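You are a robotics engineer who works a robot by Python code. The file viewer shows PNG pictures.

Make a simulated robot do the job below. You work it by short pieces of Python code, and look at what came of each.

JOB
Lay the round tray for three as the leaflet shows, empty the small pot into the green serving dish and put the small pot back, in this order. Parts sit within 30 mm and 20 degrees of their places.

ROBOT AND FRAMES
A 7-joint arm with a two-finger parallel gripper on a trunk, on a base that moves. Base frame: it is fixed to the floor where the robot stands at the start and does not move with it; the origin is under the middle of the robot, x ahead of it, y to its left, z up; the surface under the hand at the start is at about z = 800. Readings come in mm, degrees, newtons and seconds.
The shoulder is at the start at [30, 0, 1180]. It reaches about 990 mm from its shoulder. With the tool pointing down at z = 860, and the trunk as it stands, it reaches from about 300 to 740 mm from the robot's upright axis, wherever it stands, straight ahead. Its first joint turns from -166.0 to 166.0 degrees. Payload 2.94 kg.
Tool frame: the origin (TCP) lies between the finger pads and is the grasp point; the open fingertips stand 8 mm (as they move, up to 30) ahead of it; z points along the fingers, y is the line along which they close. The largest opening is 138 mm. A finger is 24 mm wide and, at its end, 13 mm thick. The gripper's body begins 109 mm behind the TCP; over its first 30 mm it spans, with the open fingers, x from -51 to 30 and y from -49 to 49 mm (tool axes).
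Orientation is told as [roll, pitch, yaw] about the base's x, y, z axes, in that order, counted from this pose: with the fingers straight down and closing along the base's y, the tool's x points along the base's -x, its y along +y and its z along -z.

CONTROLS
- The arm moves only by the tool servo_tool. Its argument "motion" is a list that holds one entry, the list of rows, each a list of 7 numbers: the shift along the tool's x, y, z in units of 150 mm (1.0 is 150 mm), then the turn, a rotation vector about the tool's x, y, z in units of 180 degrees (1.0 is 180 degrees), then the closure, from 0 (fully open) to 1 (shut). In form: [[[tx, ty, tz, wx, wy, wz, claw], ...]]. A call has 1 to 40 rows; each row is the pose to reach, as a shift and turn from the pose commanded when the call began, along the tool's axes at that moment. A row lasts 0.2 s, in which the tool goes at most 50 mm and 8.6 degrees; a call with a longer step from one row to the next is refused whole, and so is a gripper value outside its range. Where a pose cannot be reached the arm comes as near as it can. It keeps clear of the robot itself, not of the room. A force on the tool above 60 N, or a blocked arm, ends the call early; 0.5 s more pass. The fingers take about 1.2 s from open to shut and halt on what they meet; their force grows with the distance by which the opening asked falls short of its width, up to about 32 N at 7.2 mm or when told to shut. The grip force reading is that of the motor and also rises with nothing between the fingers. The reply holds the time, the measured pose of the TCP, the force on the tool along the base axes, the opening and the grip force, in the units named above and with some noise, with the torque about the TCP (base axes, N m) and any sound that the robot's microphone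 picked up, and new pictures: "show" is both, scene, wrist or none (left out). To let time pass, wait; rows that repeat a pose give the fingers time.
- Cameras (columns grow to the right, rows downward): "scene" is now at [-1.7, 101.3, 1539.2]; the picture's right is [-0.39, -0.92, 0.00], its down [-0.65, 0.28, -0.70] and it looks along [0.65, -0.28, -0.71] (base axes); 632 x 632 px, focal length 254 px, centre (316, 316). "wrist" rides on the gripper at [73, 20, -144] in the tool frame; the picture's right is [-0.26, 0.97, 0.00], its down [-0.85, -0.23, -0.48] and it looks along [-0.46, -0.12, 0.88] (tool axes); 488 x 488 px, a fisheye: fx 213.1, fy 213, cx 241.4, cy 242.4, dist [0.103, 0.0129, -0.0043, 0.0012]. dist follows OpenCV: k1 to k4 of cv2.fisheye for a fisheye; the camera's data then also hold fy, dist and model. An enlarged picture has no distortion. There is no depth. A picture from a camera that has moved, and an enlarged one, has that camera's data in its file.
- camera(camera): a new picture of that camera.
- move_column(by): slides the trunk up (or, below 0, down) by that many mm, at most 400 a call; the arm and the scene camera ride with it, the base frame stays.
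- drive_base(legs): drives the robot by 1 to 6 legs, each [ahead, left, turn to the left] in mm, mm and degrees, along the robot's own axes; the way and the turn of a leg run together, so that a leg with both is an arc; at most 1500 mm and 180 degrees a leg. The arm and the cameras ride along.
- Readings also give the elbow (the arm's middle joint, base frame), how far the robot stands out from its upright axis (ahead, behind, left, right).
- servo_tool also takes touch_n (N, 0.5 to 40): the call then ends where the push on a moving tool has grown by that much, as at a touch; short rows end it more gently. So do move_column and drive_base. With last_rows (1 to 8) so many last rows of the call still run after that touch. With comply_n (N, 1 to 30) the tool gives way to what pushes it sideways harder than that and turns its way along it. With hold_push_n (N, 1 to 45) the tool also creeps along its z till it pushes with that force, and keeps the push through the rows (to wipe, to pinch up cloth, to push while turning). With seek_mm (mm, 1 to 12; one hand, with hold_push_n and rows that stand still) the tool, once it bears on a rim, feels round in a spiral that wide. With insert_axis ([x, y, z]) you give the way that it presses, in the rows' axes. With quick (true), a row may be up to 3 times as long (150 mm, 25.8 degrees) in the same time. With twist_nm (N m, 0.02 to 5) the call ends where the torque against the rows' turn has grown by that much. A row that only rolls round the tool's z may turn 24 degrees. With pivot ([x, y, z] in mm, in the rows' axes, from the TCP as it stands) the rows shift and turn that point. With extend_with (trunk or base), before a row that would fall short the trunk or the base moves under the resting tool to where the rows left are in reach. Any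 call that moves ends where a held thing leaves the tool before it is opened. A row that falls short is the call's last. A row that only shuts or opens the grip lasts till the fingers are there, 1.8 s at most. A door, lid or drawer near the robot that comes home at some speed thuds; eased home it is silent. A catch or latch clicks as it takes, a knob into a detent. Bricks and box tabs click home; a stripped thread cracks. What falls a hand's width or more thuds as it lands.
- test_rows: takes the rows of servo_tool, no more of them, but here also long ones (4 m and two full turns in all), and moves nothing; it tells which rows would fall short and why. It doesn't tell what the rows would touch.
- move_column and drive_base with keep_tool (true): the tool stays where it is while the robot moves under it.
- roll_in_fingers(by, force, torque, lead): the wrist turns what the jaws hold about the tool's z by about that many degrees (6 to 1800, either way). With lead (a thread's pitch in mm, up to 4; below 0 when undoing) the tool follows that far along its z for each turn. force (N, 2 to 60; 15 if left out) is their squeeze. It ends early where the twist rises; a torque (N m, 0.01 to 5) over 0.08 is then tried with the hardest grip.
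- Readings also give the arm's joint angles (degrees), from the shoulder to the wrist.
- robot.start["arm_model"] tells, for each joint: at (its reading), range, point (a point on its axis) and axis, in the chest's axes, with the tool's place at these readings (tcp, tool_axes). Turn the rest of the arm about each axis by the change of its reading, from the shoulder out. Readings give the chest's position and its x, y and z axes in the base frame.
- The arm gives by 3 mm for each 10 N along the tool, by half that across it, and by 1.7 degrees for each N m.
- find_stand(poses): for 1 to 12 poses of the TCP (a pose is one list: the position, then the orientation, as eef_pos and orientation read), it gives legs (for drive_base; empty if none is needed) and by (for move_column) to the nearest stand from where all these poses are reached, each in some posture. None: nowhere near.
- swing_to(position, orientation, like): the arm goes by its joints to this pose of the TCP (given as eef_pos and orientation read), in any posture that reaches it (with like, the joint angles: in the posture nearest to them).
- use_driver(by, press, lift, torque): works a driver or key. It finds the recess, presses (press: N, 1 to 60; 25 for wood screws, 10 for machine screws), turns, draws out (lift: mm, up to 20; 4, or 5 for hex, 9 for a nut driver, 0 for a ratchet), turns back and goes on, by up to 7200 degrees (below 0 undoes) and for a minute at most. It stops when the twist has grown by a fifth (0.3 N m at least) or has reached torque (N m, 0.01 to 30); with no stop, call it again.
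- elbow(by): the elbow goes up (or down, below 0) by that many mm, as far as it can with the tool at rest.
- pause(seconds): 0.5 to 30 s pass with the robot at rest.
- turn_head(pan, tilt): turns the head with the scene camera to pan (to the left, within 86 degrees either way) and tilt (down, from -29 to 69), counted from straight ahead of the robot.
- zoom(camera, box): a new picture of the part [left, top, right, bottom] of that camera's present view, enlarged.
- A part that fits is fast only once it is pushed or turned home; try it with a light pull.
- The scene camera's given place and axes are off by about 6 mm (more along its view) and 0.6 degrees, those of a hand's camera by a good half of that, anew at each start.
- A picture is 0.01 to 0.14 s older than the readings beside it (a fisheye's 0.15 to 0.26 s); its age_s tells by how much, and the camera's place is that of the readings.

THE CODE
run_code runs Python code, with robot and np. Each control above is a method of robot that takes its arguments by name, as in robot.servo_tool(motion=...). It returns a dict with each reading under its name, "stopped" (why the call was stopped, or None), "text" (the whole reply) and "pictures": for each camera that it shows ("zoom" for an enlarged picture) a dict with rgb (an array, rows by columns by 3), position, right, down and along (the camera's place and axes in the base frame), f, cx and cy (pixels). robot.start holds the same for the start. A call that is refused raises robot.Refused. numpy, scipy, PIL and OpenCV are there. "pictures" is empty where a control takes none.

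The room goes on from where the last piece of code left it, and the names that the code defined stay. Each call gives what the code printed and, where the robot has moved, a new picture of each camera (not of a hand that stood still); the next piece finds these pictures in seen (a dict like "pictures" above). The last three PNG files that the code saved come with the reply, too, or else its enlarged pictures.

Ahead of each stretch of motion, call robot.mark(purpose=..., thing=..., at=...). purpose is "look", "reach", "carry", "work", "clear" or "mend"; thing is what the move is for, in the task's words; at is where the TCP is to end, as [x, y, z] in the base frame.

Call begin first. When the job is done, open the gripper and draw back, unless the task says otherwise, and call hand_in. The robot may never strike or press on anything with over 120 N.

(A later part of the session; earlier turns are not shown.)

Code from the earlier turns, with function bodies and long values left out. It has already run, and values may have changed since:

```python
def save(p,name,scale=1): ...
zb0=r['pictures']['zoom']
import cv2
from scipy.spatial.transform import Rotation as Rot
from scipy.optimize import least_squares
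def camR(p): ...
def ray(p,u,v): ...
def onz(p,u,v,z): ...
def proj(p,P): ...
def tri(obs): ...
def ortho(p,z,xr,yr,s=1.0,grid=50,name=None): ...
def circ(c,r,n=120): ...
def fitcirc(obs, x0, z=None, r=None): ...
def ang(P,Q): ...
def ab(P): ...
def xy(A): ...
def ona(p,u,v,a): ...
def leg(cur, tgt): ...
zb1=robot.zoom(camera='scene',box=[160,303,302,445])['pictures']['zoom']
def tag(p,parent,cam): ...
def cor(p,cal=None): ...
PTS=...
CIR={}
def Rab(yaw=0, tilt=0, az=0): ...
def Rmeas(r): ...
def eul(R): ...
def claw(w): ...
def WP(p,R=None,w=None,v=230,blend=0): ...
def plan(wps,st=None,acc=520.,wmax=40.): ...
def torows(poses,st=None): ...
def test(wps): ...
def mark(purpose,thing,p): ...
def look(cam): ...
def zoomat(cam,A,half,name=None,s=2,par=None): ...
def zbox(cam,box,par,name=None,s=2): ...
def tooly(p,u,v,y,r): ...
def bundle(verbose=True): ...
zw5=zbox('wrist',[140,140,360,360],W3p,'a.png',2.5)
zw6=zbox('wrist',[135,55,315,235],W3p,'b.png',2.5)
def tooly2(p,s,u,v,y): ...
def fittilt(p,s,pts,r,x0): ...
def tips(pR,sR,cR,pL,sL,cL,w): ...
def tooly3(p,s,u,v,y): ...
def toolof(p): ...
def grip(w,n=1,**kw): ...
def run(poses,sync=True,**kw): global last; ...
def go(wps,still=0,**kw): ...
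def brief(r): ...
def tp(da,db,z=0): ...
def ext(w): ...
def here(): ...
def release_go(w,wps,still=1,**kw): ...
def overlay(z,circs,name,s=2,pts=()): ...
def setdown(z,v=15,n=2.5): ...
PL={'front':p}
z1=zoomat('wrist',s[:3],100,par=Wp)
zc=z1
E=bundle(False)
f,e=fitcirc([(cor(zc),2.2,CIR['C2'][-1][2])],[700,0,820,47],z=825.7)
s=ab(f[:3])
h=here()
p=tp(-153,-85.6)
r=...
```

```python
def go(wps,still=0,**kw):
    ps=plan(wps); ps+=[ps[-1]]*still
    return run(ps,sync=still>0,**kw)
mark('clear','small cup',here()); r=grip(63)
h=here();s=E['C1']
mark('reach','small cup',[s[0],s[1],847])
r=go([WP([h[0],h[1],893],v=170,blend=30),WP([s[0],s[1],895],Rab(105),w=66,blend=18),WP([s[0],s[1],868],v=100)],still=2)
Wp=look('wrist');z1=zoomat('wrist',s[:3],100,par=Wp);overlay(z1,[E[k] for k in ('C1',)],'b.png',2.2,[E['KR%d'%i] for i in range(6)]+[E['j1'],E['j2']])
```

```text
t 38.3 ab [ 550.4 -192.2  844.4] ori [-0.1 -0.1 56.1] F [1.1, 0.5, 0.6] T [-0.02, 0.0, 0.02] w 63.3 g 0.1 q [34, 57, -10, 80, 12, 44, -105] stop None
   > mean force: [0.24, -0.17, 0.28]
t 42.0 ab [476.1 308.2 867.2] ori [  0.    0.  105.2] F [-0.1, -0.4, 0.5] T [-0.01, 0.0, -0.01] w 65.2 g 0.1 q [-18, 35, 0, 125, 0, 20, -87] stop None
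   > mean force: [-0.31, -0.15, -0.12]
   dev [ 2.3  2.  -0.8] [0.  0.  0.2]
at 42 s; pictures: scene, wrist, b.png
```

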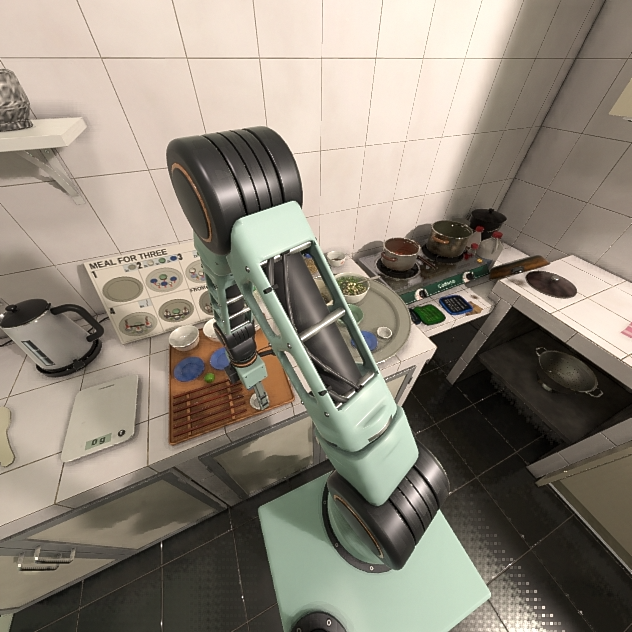

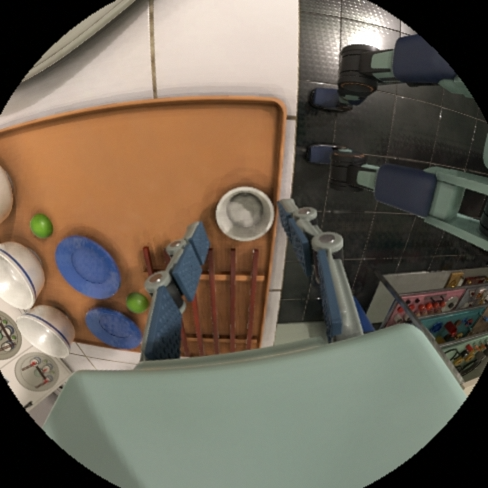

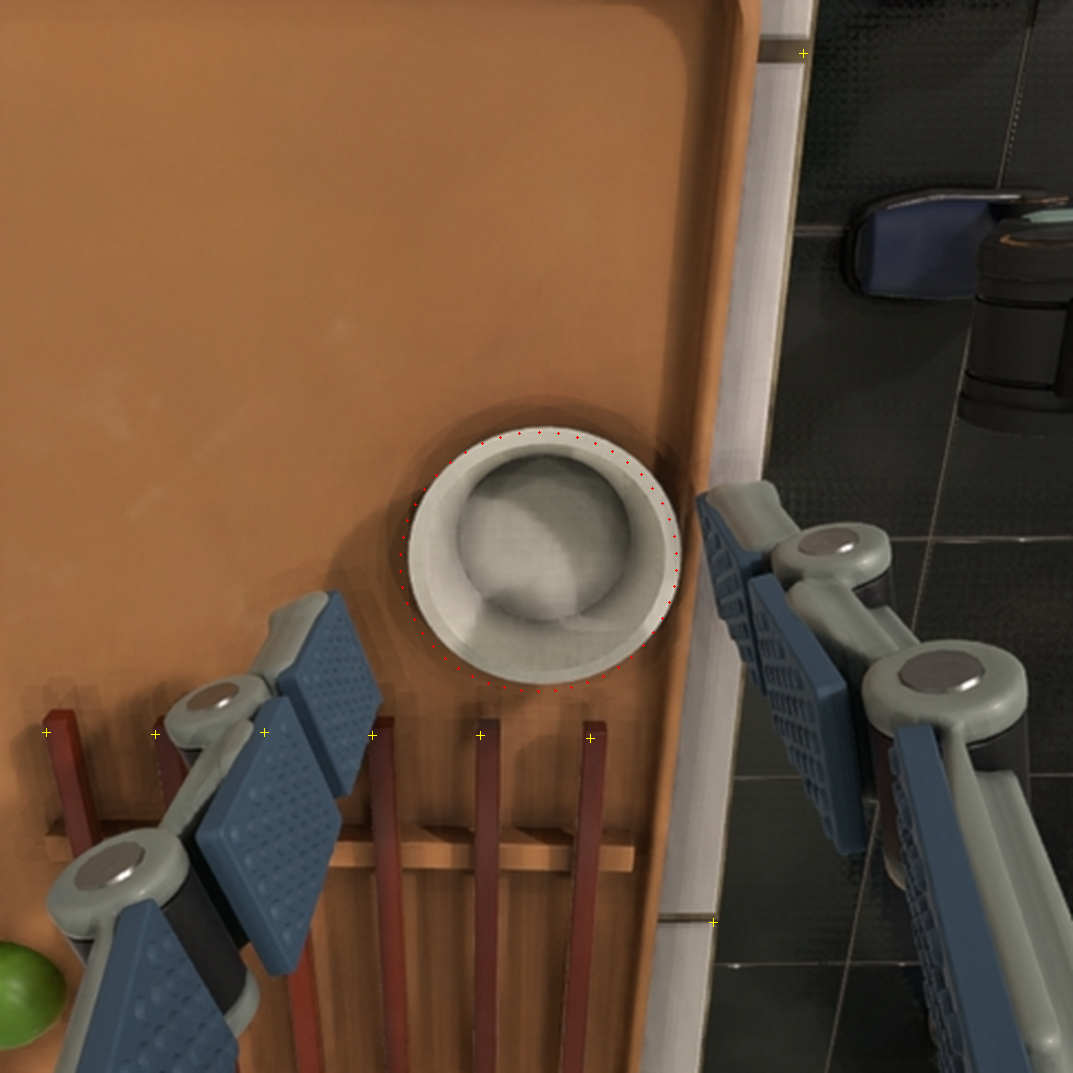

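```python
zc1=z1;Wc1=Wp
zk0=zbox('wrist',[0,195,170,365],Wp)
pts=[(407,555),(683,555),(545,426),(545,684)]
f,e=fitcirc([(cor(z1),2.2,pts)],[700,0,820,47],z=825.7);s=ab(f[:3]);print(s,f[3],ab(toolof(z1)[0]),here())
r=go([WP([s[0]-1,s[1]-0.5,847.3],v=80)],still=1)
if abs(r['force'][2])<3: r=grip(48)
if 51<r['width']<56:
    h=here();p=tp(-153,85.6);PL['cupL']=p
    mark('carry','small cup',[p[0],p[1],845])
    r=go([WP([h[0],h[1],892],v=150,blend=30),WP([p[0],p[1],888],Rab(126),blend=22),WP([p[0],p[1],850],v=90)])
    if not r['stopped'] and r['width']>50: r=setdown(840)
```

```text
[472.48578474 304.78240307 825.7       ] 26.8 [476.0581298  307.38844268 867.36388862] [474.70653352 307.01540131 867.68      ]
t 42.9 ab [472.3 305.  846.7] ori [  0.    0.  105.2] F [-0.2, -0.7, -1.0] T [0.01, -0.02, -0.03] w 65.2 g 0.0 q [-18, 38, 0, 125, 0, 17, -87] stop None
t 44.1 ab [472.3 305.7 847.3] ori [  0.    0.  105.2] F [0.2, 0.0, 0.0] T [0.03, -0.02, -0.01] w 52.1 g 12.3 q [-18, 38, 0, 125, 0, 17, -87] stop None
   > mean force: [0.23, 0.06, 0.17]
t 47.2 ab [548.  -19.8 847.1] ori [  0.4   0.  125.7] F [-0.7, -0.2, -0.6] T [-0.03, -0.01, -0.03] w 52.1 g 12.9 q [30, 46, 6, 104, -9, 30, -144] stop None
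   dev [-0.3  0.6 -2.9] [-0.1  0.4 -0.3]
t 48.4 ab [548.1 -20.7 845.8] ori [ 3.000e-01 -1.000e-01  1.257e+02] F [-0.5, -0.3, 0.1] T [0.01, 0.0, 0.01] w 52.1 g 12.8 q [30, 46, 6, 104, -10, 30, -144] stop stopped in row 4: the force on the tool changed by as much as was asked; the commanded pose now lies on the row's line, as far along as the tool got
   > stopped in row 4: the force on the tool changed by as much as was asked; the commanded pose now lies on the row's line, as far along as the tool got
at 48 s; pictures: scene, wrist, 095_zoom.png
```

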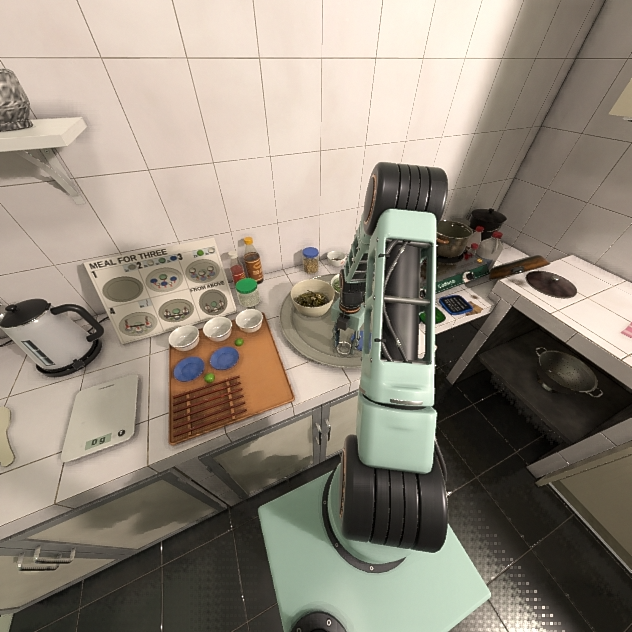

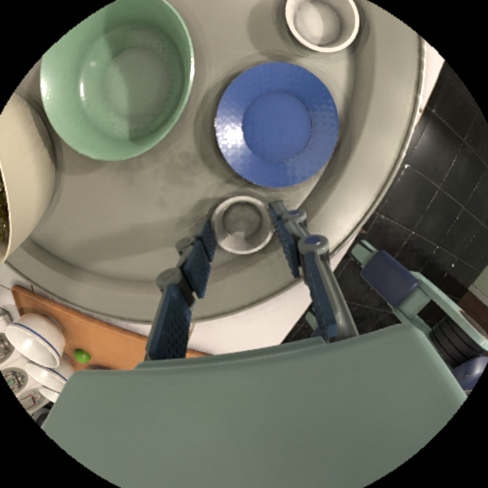

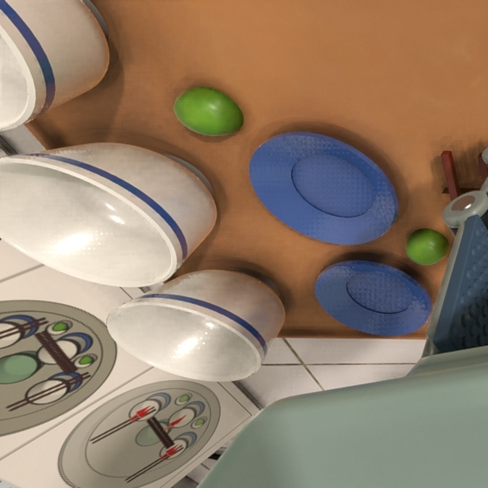

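```python
mark('clear','small cup',here()); r=grip(62)
Wp=look('wrist');zt4=zbox('wrist',[20,0,400,380],Wp)
h=here();s=E['S2']
mark('reach','blue saucer',[s[0],s[1],833])
r=go([WP([h[0],h[1],895],v=170,blend=30),WP([s[0]-10,s[1]-20,900],Rab(135),w=108,blend=25),WP([s[0],s[1],865],v=100)],still=2)
Wp=look('wrist');z1=zoomat('wrist',s[:3],110,par=Wp);overlay(z1,[E[k] for k in ('S1','S2','B1','B2','B3')],'b.png',2.2,[E['L1'],E['L2']]+[E['KR%d'%i] for i in range(6)])
```

```text
t 49.0 ab [548.1 -20.7 845.7] ori [ 3.000e-01 -1.000e-01  1.257e+02] F [0.4, -0.1, 0.0] T [0.0, 0.0, -0.01] w 61.8 g 0.0 q [30, 46, 6, 104, -10, 30, -144] stop None
   > mean force: [-0.03, 0.27, 0.07]
t 52.2 ab [671.2 373.7 863.6] ori [ 1.000e-01 -2.000e-01  1.351e+02] F [-0.8, 0.0, -0.3] T [0.0, -0.03, 0.03] w 107.3 g 0.1 q [-12, 56, 10, 78, -11, 46, -110] stop None
   > mean force: [0.04, 0.1, -0.2]
   dev [-0.2 -2.  -1.4] [0.1 0.2 0.1]
at 52 s; pictures: scene, wrist, b.png
```

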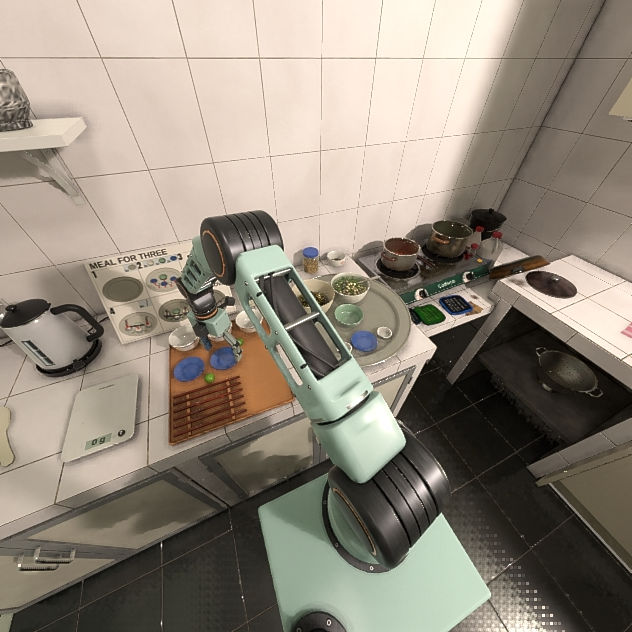

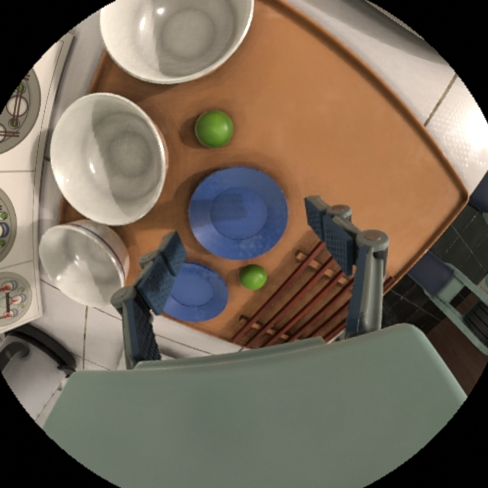

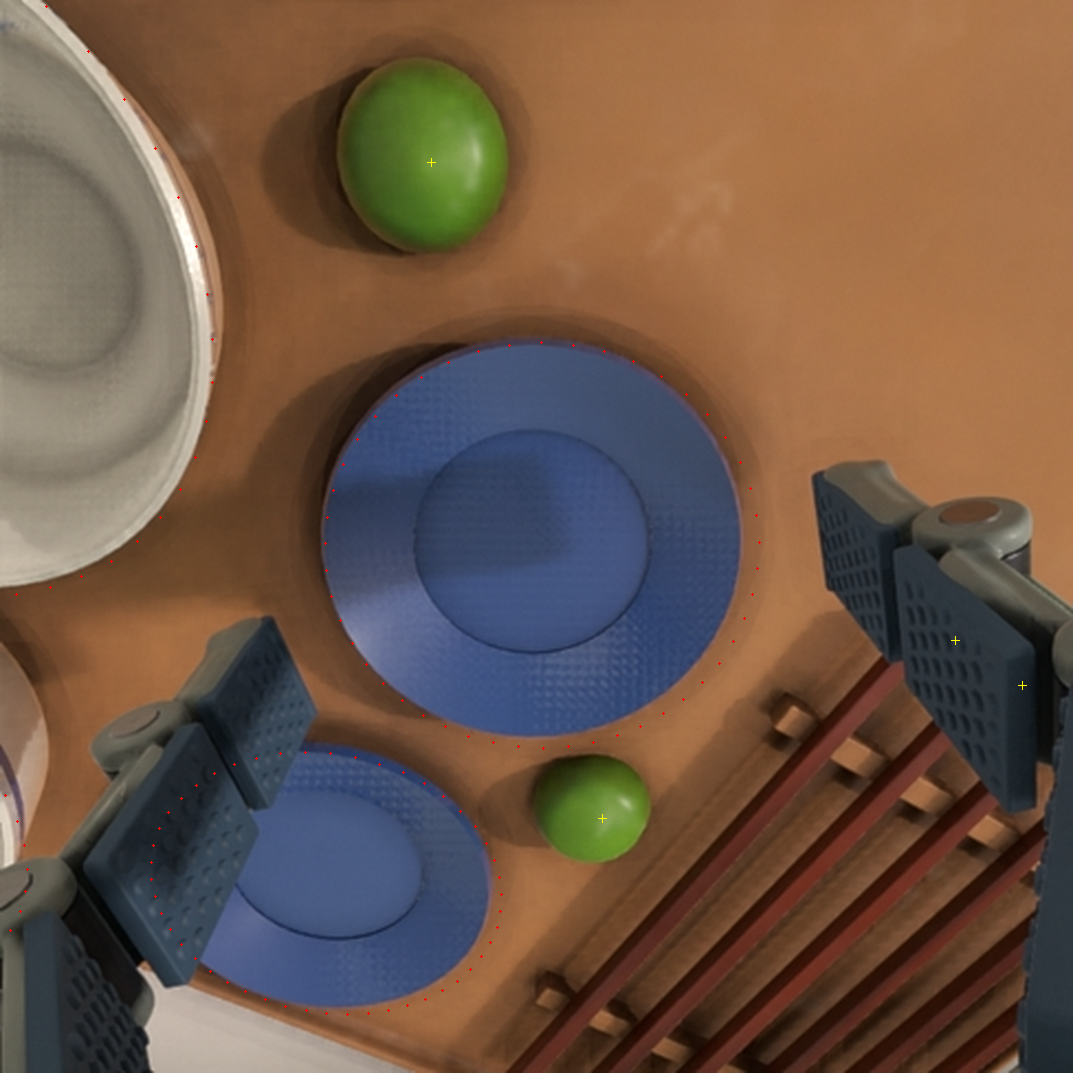

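```python
zs2w=z1;Ws2=Wp
pts=[(321,535),(742,535),(535,339),(535,737)]
f,e=fitcirc([(cor(z1),2.2,pts)],[700,0,820,47],z=821);s=ab(f[:3]);print(s,f[3],ab(toolof(z1)[0]),here())
f2,e=fitcirc([(cor(z1),2.2,pts)],[700,0,820,47],r=47.5);print(ab(f2[:3]))
zbb=zbox('wrist',[25,70,265,310],Wp);overlay(zbb,[E[k] for k in ('B1','B2','B3')],'a.png',2.2,[E['L1'],E['L2']])
zll=zbox('wrist',[0,20,110,130],Wp,'b.png',2)
r=go([WP([s[0],s[1],833.5],v=90)],still=1)
if abs(r['force'][2])<3: r=grip(89)
```

```text
[674.00703543 375.54309499 821.        ] 46.8 [672.02037608 373.6815931  864.00402971] [671.29790163 374.90630749 864.44      ]
[ 697.99467346  263.0305036  1004.3       ]
t 53.2 ab [676.4 374.2 835.4] ori [ 0.000e+00 -1.000e-01  1.351e+02] F [-0.6, 0.3, 0.1] T [0.01, -0.01, 0.01] w 107.3 g 0.0 q [-12, 60, 10, 76, -12, 45, -110] stop None
   dev [ 2.4 -1.3  1.9] [ 0.  -0.   0.1]
t 54.4 ab [675.  374.1 835.4] ori [ 1.000e-01 -1.000e-01  1.351e+02] F [-0.4, -0.1, -0.5] T [-0.03, -0.01, -0.03] w 95.6 g 24.8 q [-12, 60, 10, 76, -12, 45, -110] stop None
   > mean force: [-0.14, -0.09, 0.23]
at 54 s; pictures: scene, wrist, a.png, b.png
```

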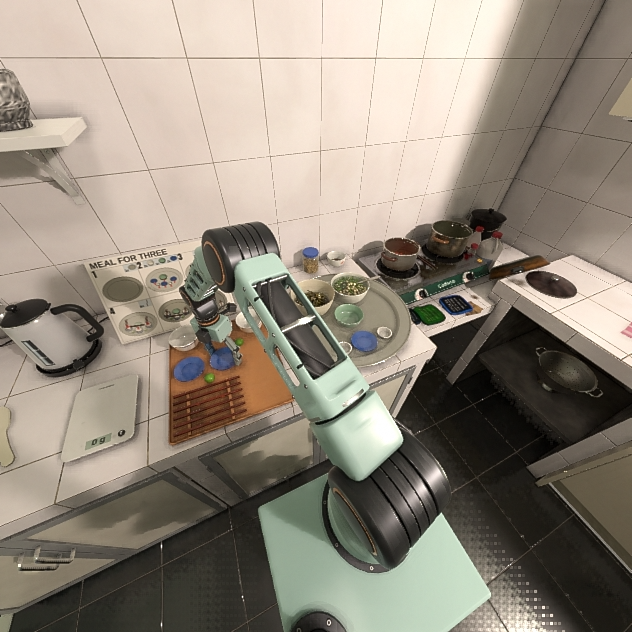

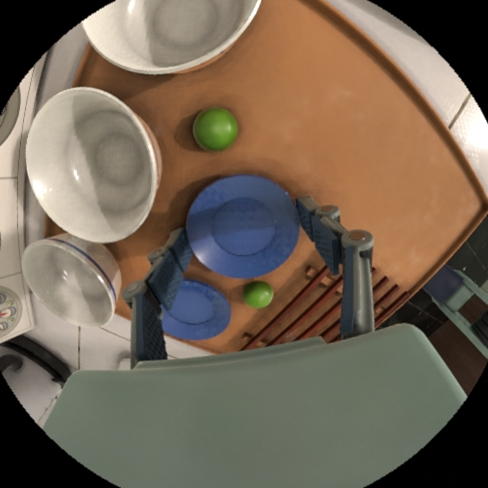

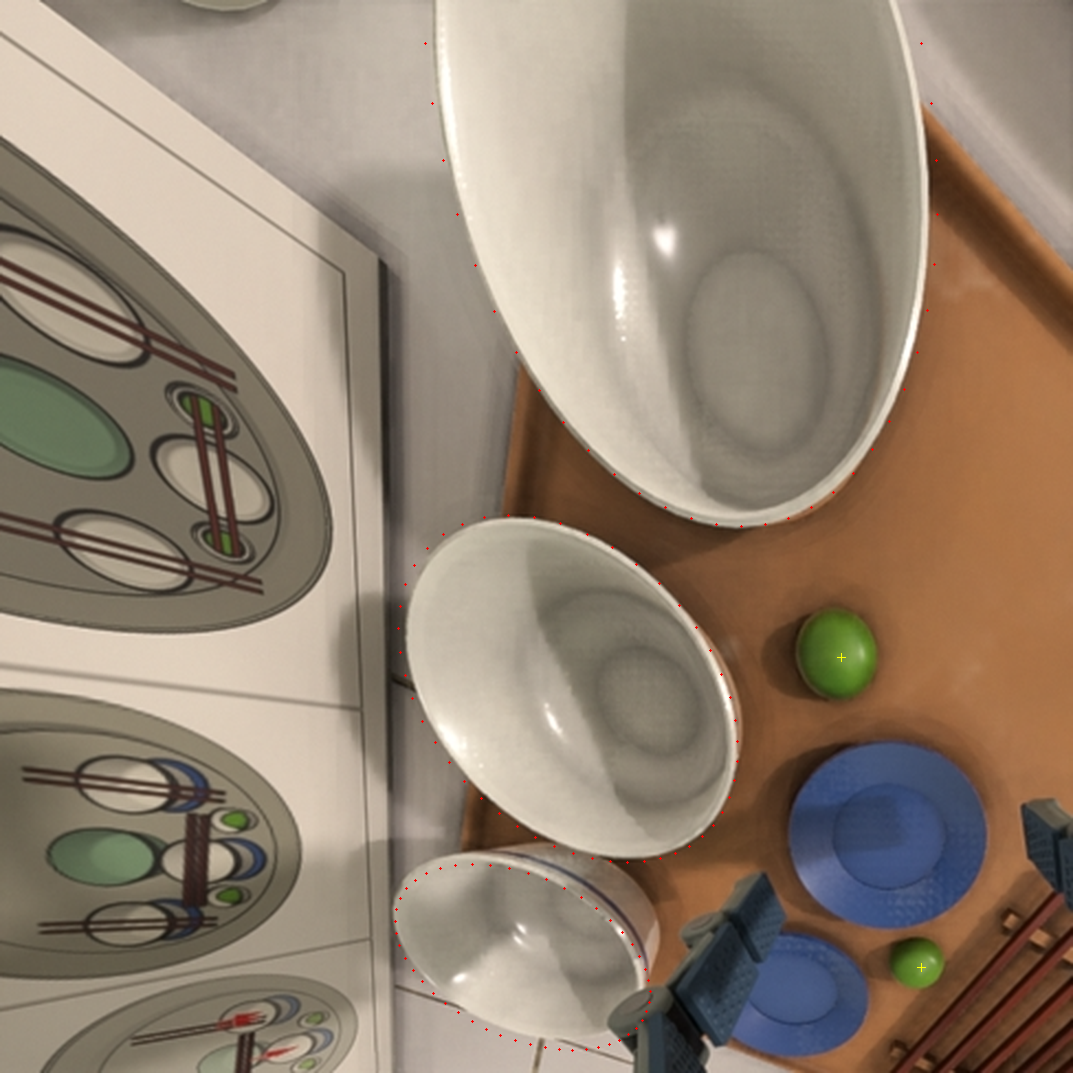

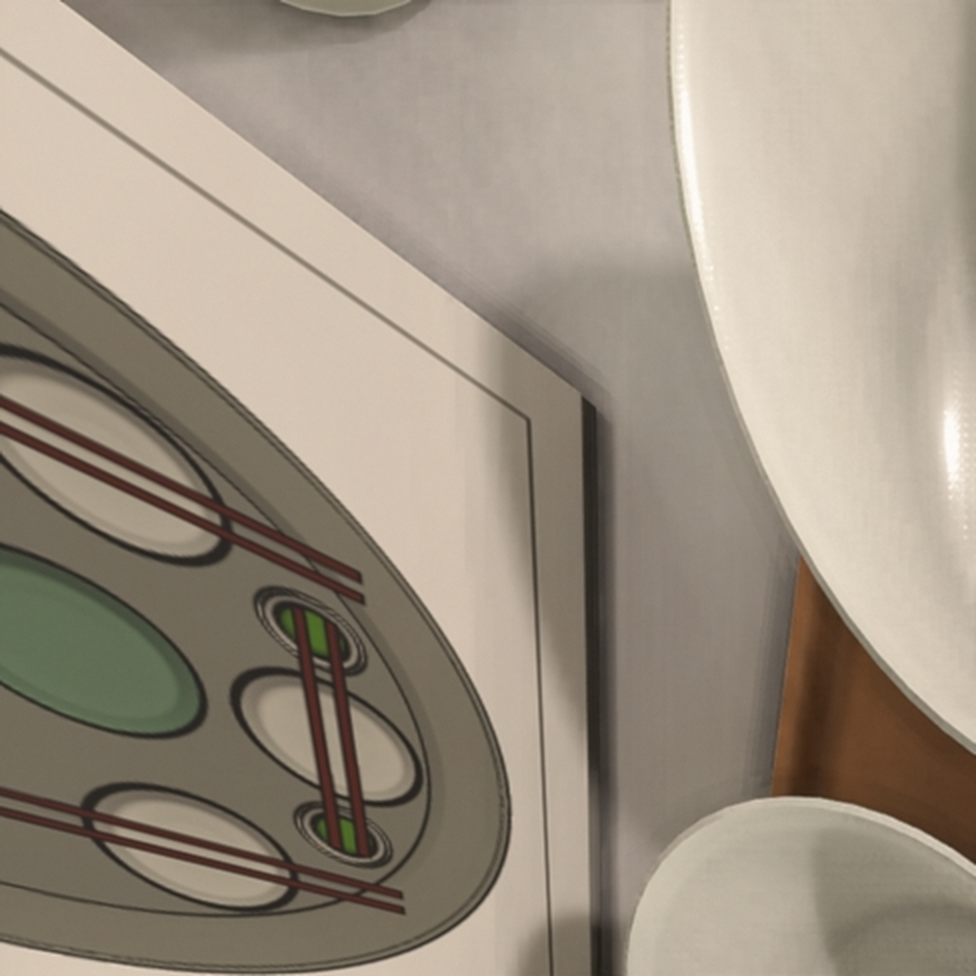

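```python
h=here();p=tp(-70,139);PL['left']=p
mark('carry','blue saucer',[p[0],p[1],833])
r=go([WP([h[0]-3,h[1],880],v=150,blend=30),WP([p[0],p[1],875],Rab(140),blend=22),WP([p[0],p[1],840],v=90)])
if not r['stopped'] and r['width']>90: r=setdown(828)
```

```text
t 57.5 ab [627.1  34.9 839.9] ori [  0.2   0.2 139.7] F [-0.1, 0.4, -0.2] T [0.0, -0.01, -0.01] w 95.6 g 25.0 q [24, 53, 10, 92, -14, 37, -146] stop None
   dev [-2.8 -0.3 -0.1] [-0.3  0.1 -0.3]
t 58.8 ab [625.9  35.4 833.8] ori [  0.3   0.2 139.7] F [0.4, 0.0, 0.6] T [-0.01, 0.04, -0.01] w 95.6 g 24.3 q [23, 54, 10, 91, -14, 36, -145] stop stopped in row 4: the force on the tool changed by as much as was asked; the commanded pose now lies on the row's line, as far along as the tool got
   > stopped in row 4: the force on the tool changed by as much as was asked; the commanded pose now lies on the row's line, as far along as the tool got
at 59 s; pictures: scene, wrist
```

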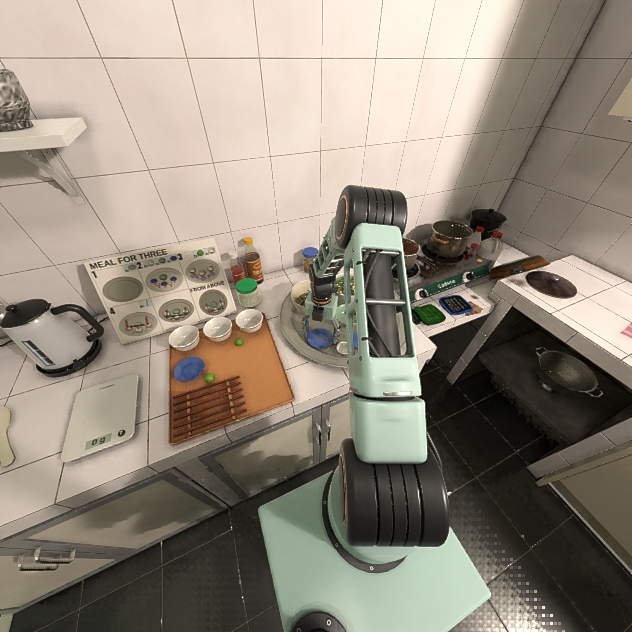

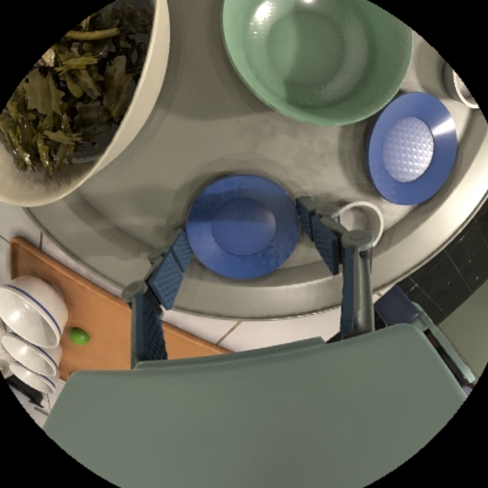

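```python
mark('clear','blue saucer',here()); r=grip(105)
Wp=look('wrist');zt5=zbox('wrist',[160,60,470,370],Wp)
h=here();s=E['S1']
mark('reach','blue saucer',[s[0],s[1],834])
r=go([WP([h[0],h[1],905],v=170,blend=30),WP([s[0],s[1],900],Rab(47),w=108,blend=22),WP([s[0],s[1],865],v=100)],still=2)
Wp=look('wrist');z1=zoomat('wrist',s[:3],110,par=Wp);overlay(z1,[E[k] for k in ('S1','B1','B2','B3')],'b.png',2.2,[E['L1'],E['L2']]+[E['KL%d'%i] for i in range(6)])
```

```text
t 59.4 ab [625.9  35.8 833.7] ori [-1.000e-01  0.000e+00  1.397e+02] F [0.6, 0.4, 0.0] T [-0.02, 0.02, -0.01] w 104.3 g 0.1 q [24, 54, 11, 91, -14, 36, -146] stop None
   > mean force: [-0.05, -0.04, 0.17]
t 63.5 ab [676.8 488.9 865.5] ori [ 0.   0.1 47.1] F [-0.3, -0.4, 0.1] T [-0.03, -0.02, 0.03] w 107.4 g 0.1 q [-32, 64, -8, 62, 9, 55, -24] stop None
   > mean force: [0.05, -0.14, 0.04]
   dev [ 2.  -0.6  0.5] [-0.   0.1  0.1]
at 64 s; pictures: scene, wrist, b.png
```

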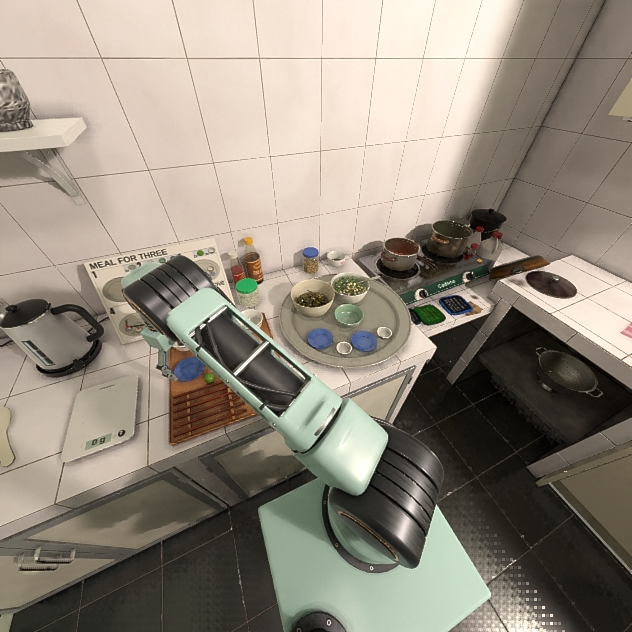

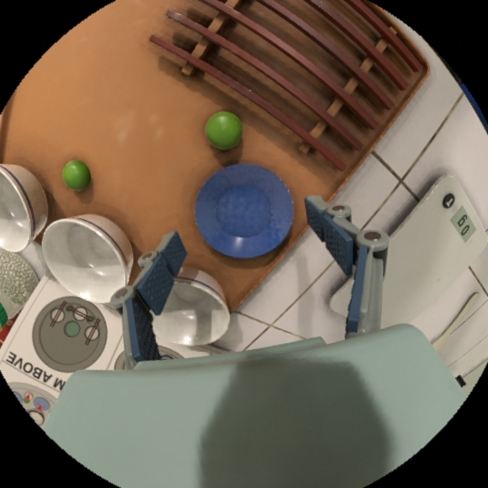

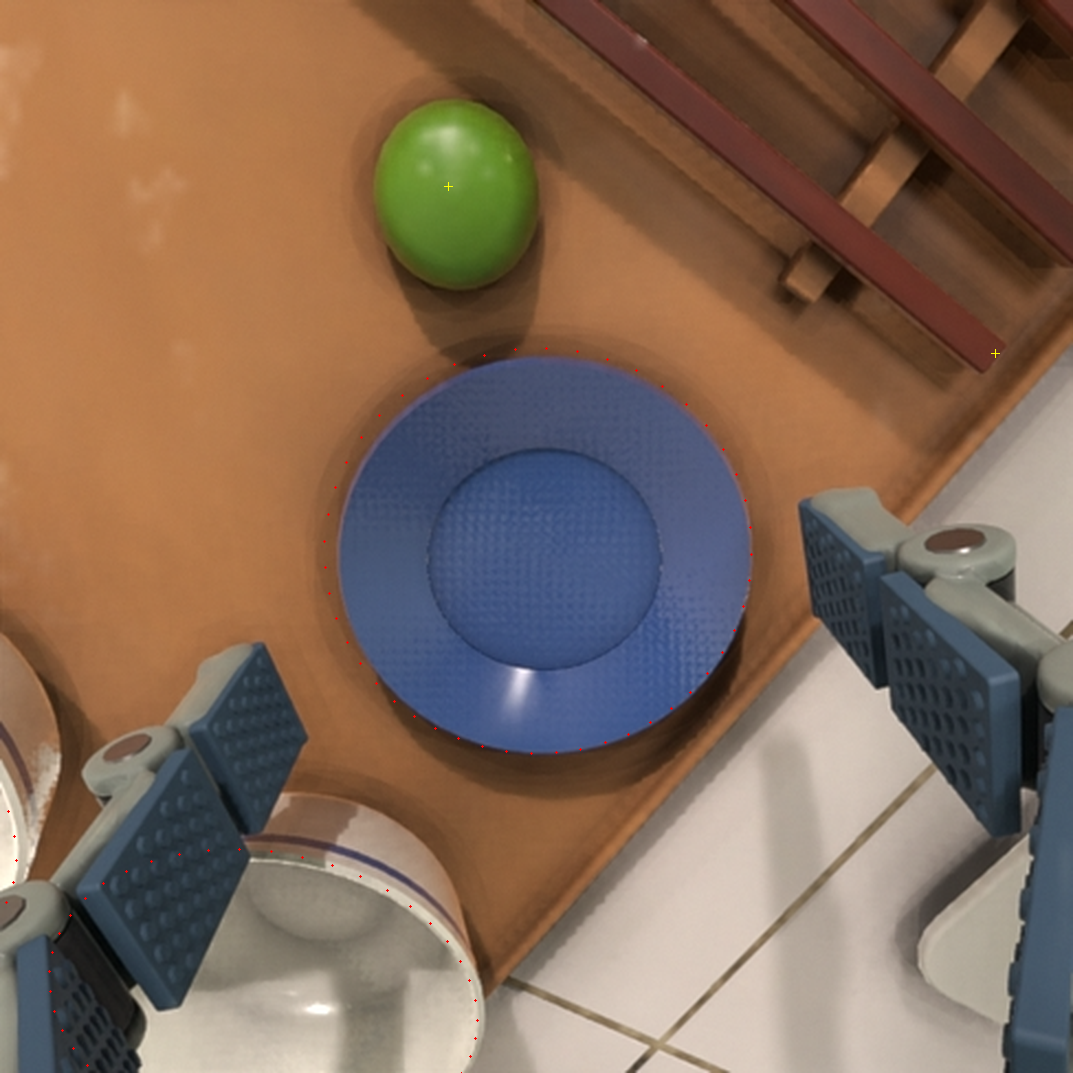

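```python
zs1w=z1;Ws1=Wp
def fitr(z,s,pts,r,z0=820):
    q=cor(z);c=onz(q,*(np.mean(pts,0)/s),z0);f,e=fitcirc([(q,s,pts)],[c[0],c[1],z0,r],r=r);return ab(f[:3]).round(1)
def fitz(z,s,pts,z0):
    q=cor(z);c=onz(q,*(np.mean(pts,0)/s),z0);f,e=fitcirc([(q,s,pts)],[c[0],c[1],z0,50],z=z0);return np.r_[ab(f[:3]),f[3]].round(1)
pts=[(338,555),(752,553),(545,356),(545,755)]
print(fitr(z1,2.2,pts,47.8),fitz(z1,2.2,pts,820),'S2 was',fitr(zs2w,2.2,[(321,535),(742,535),(535,339),(535,737)],47.8),'S3 was',fitr(CIR['S3'][-1][0],2,CIR['S3'][-1][2],47.8))
print('rim',[ab(onz(cor(z1),u/2.2,v/2.2,812)).round(1) for u,v in ((900,510),(730,712),(1050,340))])
Sp=look('scene');zts=zbox('scene',[275,255,415,395],Sp);overlay(zts,[E[k] for k in ('T','Tin')]+[np.r_[PL[k][:2],819,47.6] for k in ('front','left')]+[np.r_[PL[k][:2],824,27] for k in ('cupL','cupR')]+[np.r_[tp(-35,0)[:2],848.5,56]],'a.png',2)
zl2=zbox('wrist',[25,285,115,375],Wp,'b.png',2)
zk1=zbox('wrist',[130,0,430,300],Wp,'c.png',2.4)
```

```text
[675.9 492.2 818.5] [675.5 491.8 820.   47.4] S2 was [673.3 376.9 817.2] S3 was [669.8 262.7 819.3]
rim [array([621.2, 554. , 812. ]), array([684.1, 553.8, 812. ]), array([577.6, 555.3, 812. ])]
at 64 s; pictures: a.png, b.png, c.png
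```

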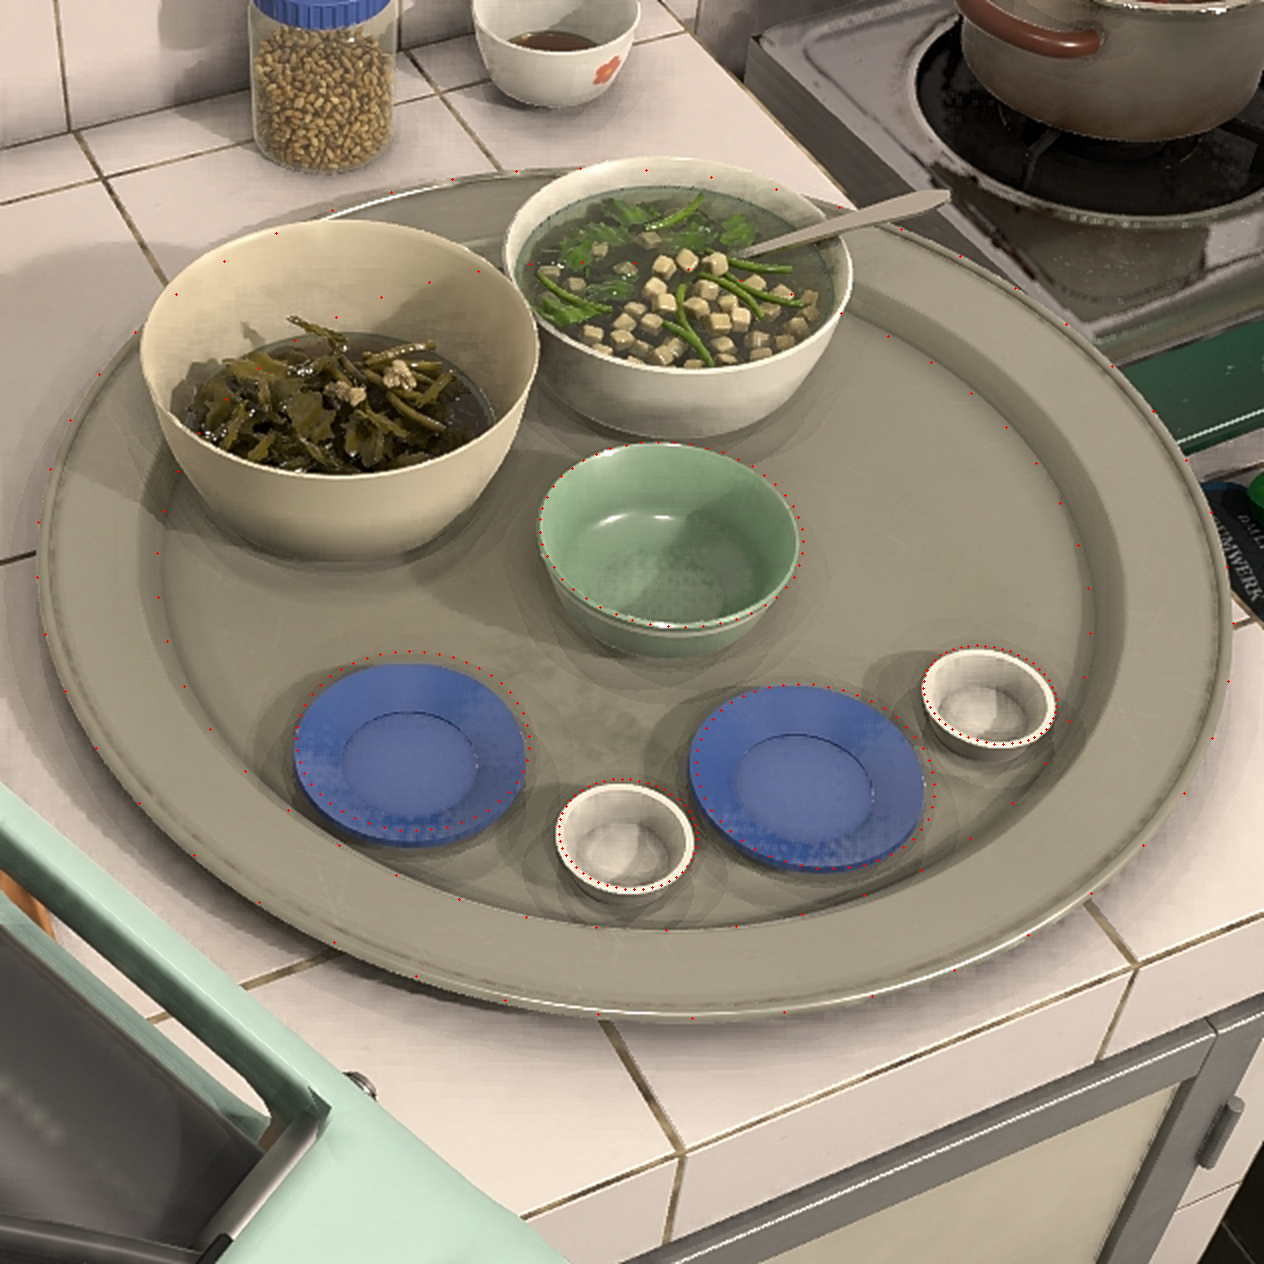

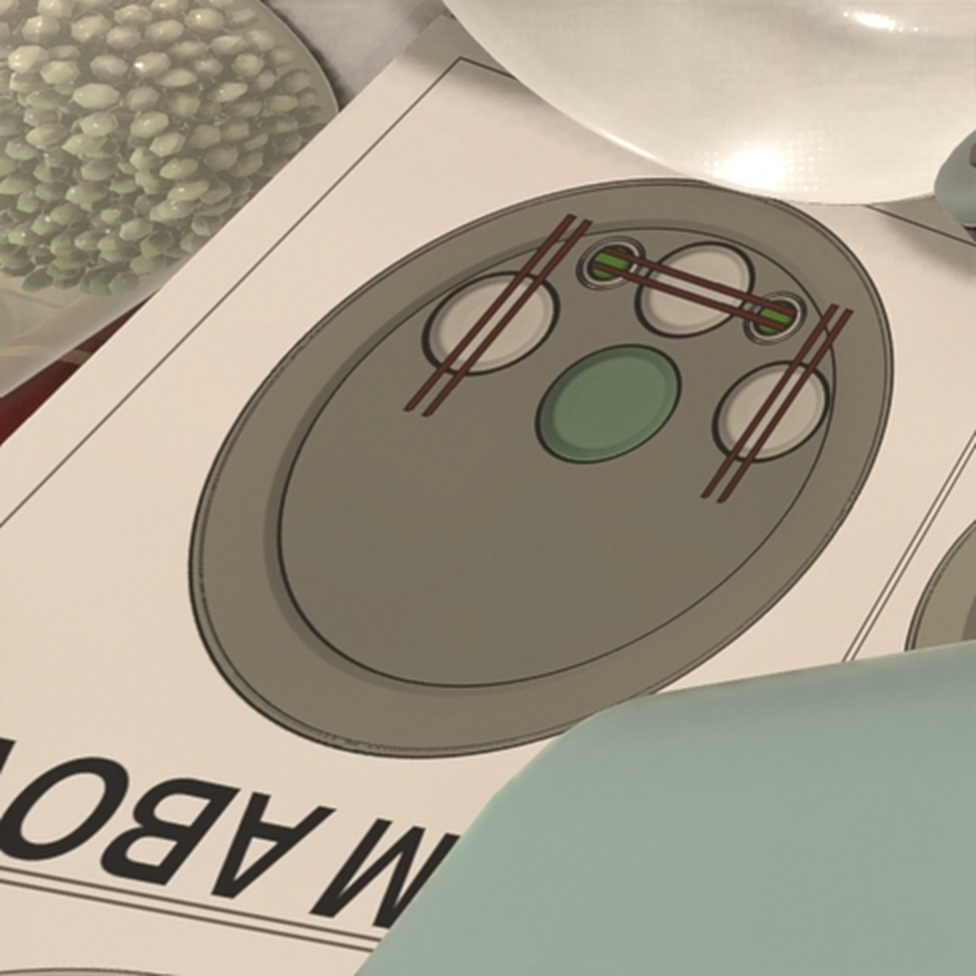

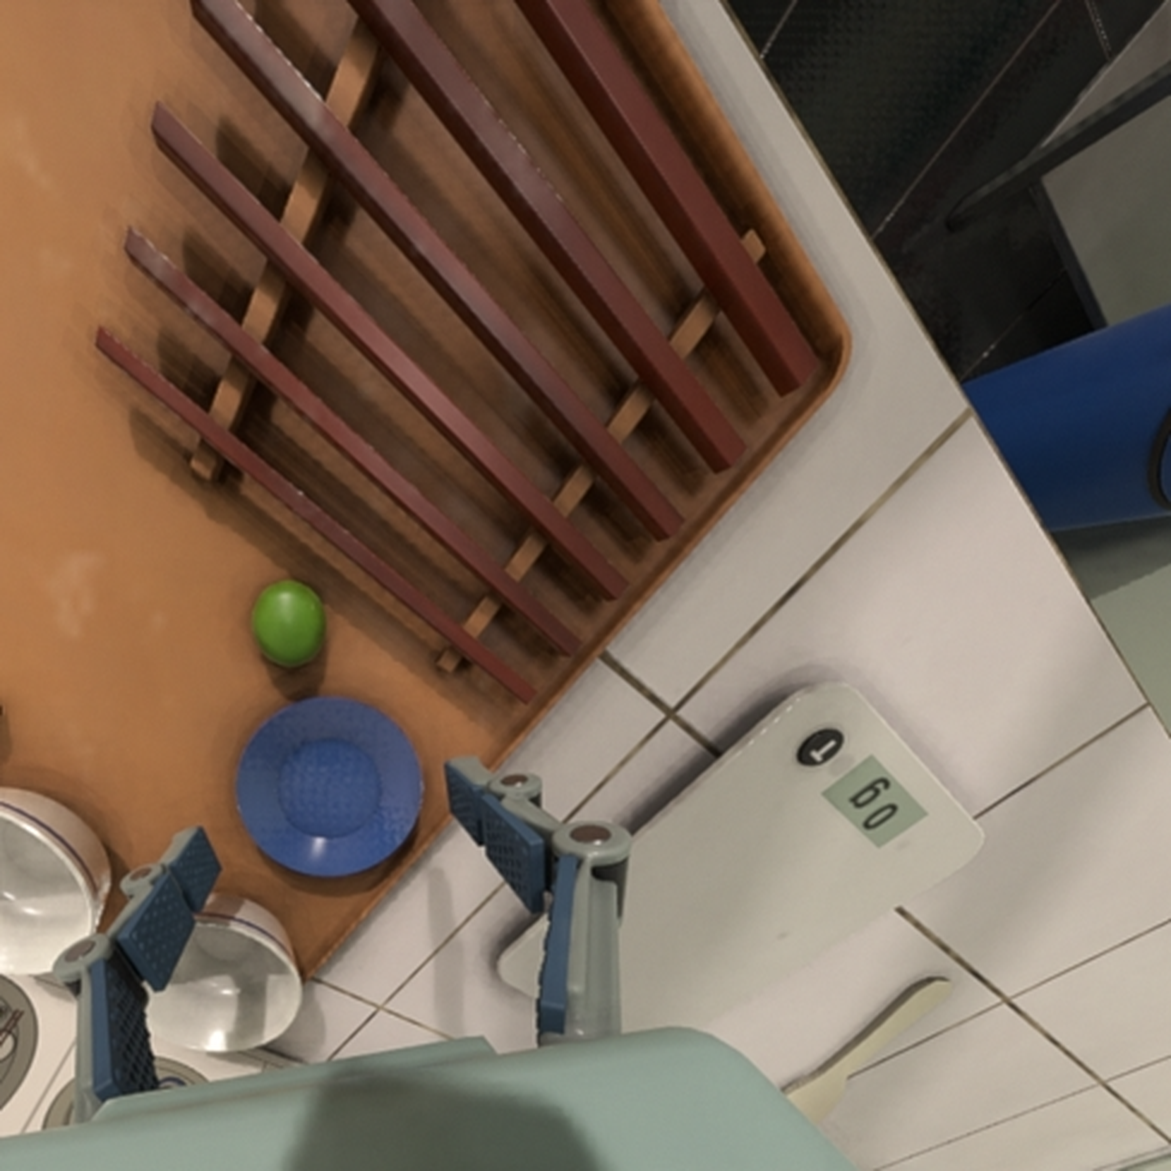

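```python
r=go([WP([675.3,492.2,832.5],v=90)],still=1)
if abs(r['force'][2])<3: r=grip(89)
if 92<r['width']<98:
    h=here();p=tp(-70,-139);PL['right']=p
    mark('carry','blue saucer',[p[0],p[1],832])
    r=go([WP([h[0]-4,h[1],897],v=150,blend=35),WP([615,0,900],Rab(44),blend=150),WP([p[0],p[1],893],Rab(40),blend=25),WP([p[0],p[1],838],v=100)])
    if not r['stopped'] and r['width']>90: r=setdown(826)
```

```text
t 64.6 ab [677.  491.1 835.4] ori [ 0.   0.  47.1] F [0.0, -0.6, -0.5] T [0.01, -0.01, 0.02] w 107.4 g 0.1 q [-33, 67, -10, 60, 11, 53, -25] stop None
   dev [ 1.7 -1.1  2.9] [ 0.  -0.   0.1]
t 65.3 ab [676.9 491.2 835.5] ori [ 0.   0.  47.1] F [-0.8, -0.2, 2.3] T [0.04, 0.07, -0.01] w 95.8 g 21.8 q [-33, 67, -9, 60, 11, 53, -25] stop None
   > mean force: [-0.4, 0.1, 0.33]
   dev [ 1.  -0.6  1.8] [ 0. -0.  0.]
t 70.4 ab [ 634.  -240.8  835.4] ori [-0.4  0.  40. ] F [-0.1, 1.1, -0.4] T [0.02, 0.01, 0.02] w 95.8 g 19.1 q [35, 74, -9, 46, 10, 60, -83] stop None
   dev [-3.2  1.9 -2.6] [-0.4 -0.1 -0. ]
t 71.7 ab [ 635.6 -240.4  831.6] ori [-0.4  0.  40. ] F [-0.4, 0.0, 0.4] T [0.01, 0.03, 0.01] w 95.8 g 19.5 q [35, 74, -9, 45, 10, 60, -83] stop stopped in row 4: the force on the tool changed by as much as was asked; the commanded pose now lies on the row's line, as far along as the tool got
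   > stopped in row 4: the force on the tool changed by as much as was asked; the commanded pose now lies on the row's line, as far along as the tool got
at 72 s; pictures: scene, wrist
```

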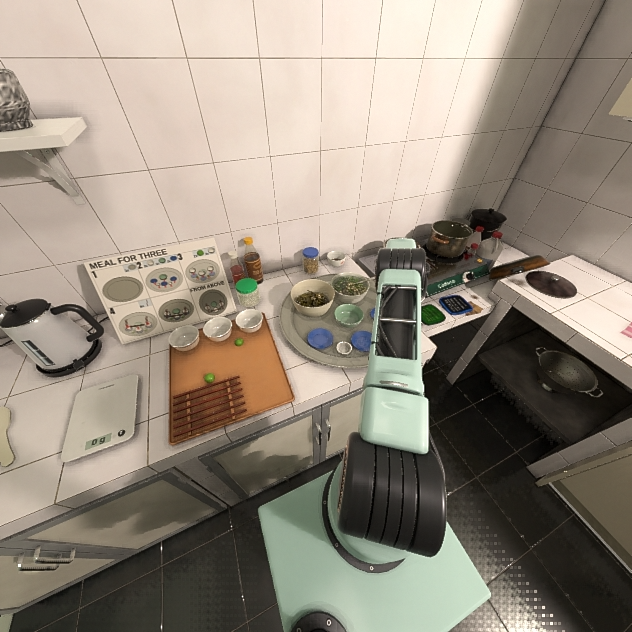

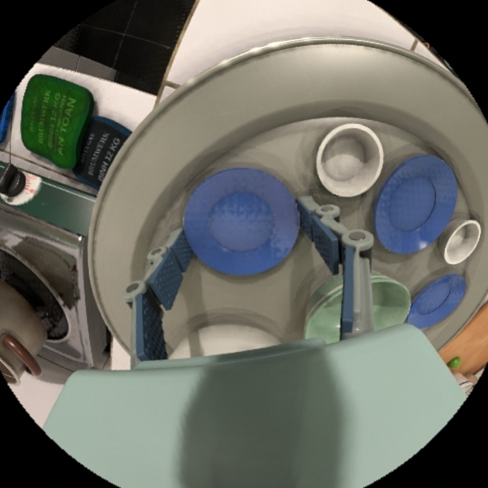

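```python
mark('clear','blue saucer',here()); r=grip(106)
Wp=look('wrist');zt6=zbox('wrist',[170,90,480,400],Wp,'a.png',2.4)
def limecont(z,A):
    q=cor(z);u,v=proj(q,xy(A));im=z['rgb'].astype(float)
    m=((im[...,1]>im[...,0]*1.0)&(im[...,1]>im[...,2]*1.5)).astype('uint8')
    m=cv2.morphologyEx(m,cv2.MORPH_CLOSE,np.ones((3,3)))
    cs,_=cv2.findContours(m,cv2.RETR_EXTERNAL,cv2.CHAIN_APPROX_NONE)
    for c in cs:
        if len(c)>20 and cv2.pointPolygonTest(cv2.convexHull(c),(float(u),float(v)),False)>0:
            c=c[:,0].astype(float);m0=c.mean(0);d=c-m0;return c+0.5*d/np.linalg.norm(d,axis=1)[:,None]
def fitlime(zs,A):
    obs=[]
    for z in zs:
        c=limecont(z,A)
        if c is None: print('miss');continue
        q=cor(z);c=c[::max(1,len(c)//24)];obs.append((ab(q['position']),np.array([ab(ray(q,u,v)) for u,v in c])))
    def res(x):
        M=np.diag([1/x[3],1/x[4],1/x[4]])@Rot.from_euler('z',-x[5],degrees=True).as_matrix();out=[]
        for i,(o,D) in enumerate(obs):
            off=np.r_[x[6+2*i:8+2*i],0];o2=M@(o-x[:3]-off);D2=D@M.T;D2/=np.linalg.norm(D2,axis=1)[:,None]
            out+=list((np.linalg.norm(np.cross(o2,D2),axis=1)-1)*13);out+=list(off[:2]*0.3)
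        return out
    best=min((least_squares(res,np.r_[A,15,13,y,np.zeros(2*len(obs))]) for y in (0,60,120)),key=lambda o:o.cost);return best.x.round(1),np.std(best.fun).round(2)
zs3w=CIR['S3'][-1][0]
print(fitlime([zs1w,zs2w,zb1,zb0],E['L1']))
print(fitlime([zs3w,zs2w,zw5,zb1,zb0],E['L2']))
```

```text
t 72.2 ab [ 635.8 -241.5  832.6] ori [ 0.1  0.2 40.1] F [0.4, -0.5, -0.6] T [-0.01, -0.01, -0.02] w 106.5 g 0.1 q [36, 75, -9, 44, 10, 62, -83] stop None
   > mean force: [0.15, -0.11, 0.03]
(array([ 6.208e+02,  4.354e+02,  8.119e+02,  1.520e+01,  1.460e+01,
        8.480e+01, -1.200e+00,  1.200e+00,  1.500e+00, -1.200e+00,
       -5.000e-01, -5.000e-01,  3.000e-01,  5.000e-01]), np.float64(0.43))
(array([ 7.285e+02,  3.173e+02,  8.133e+02,  1.530e+01,  1.400e+01,
        8.680e+01, -2.000e-01, -3.000e-01,  9.000e-01,  1.000e-01,
       -8.000e-01, -3.000e-01, -3.000e-01, -0.000e+00,  3.000e-01,
        5.000e-01]), np.float64(0.54))
at 72 s; pictures: scene, wrist, a.png
```

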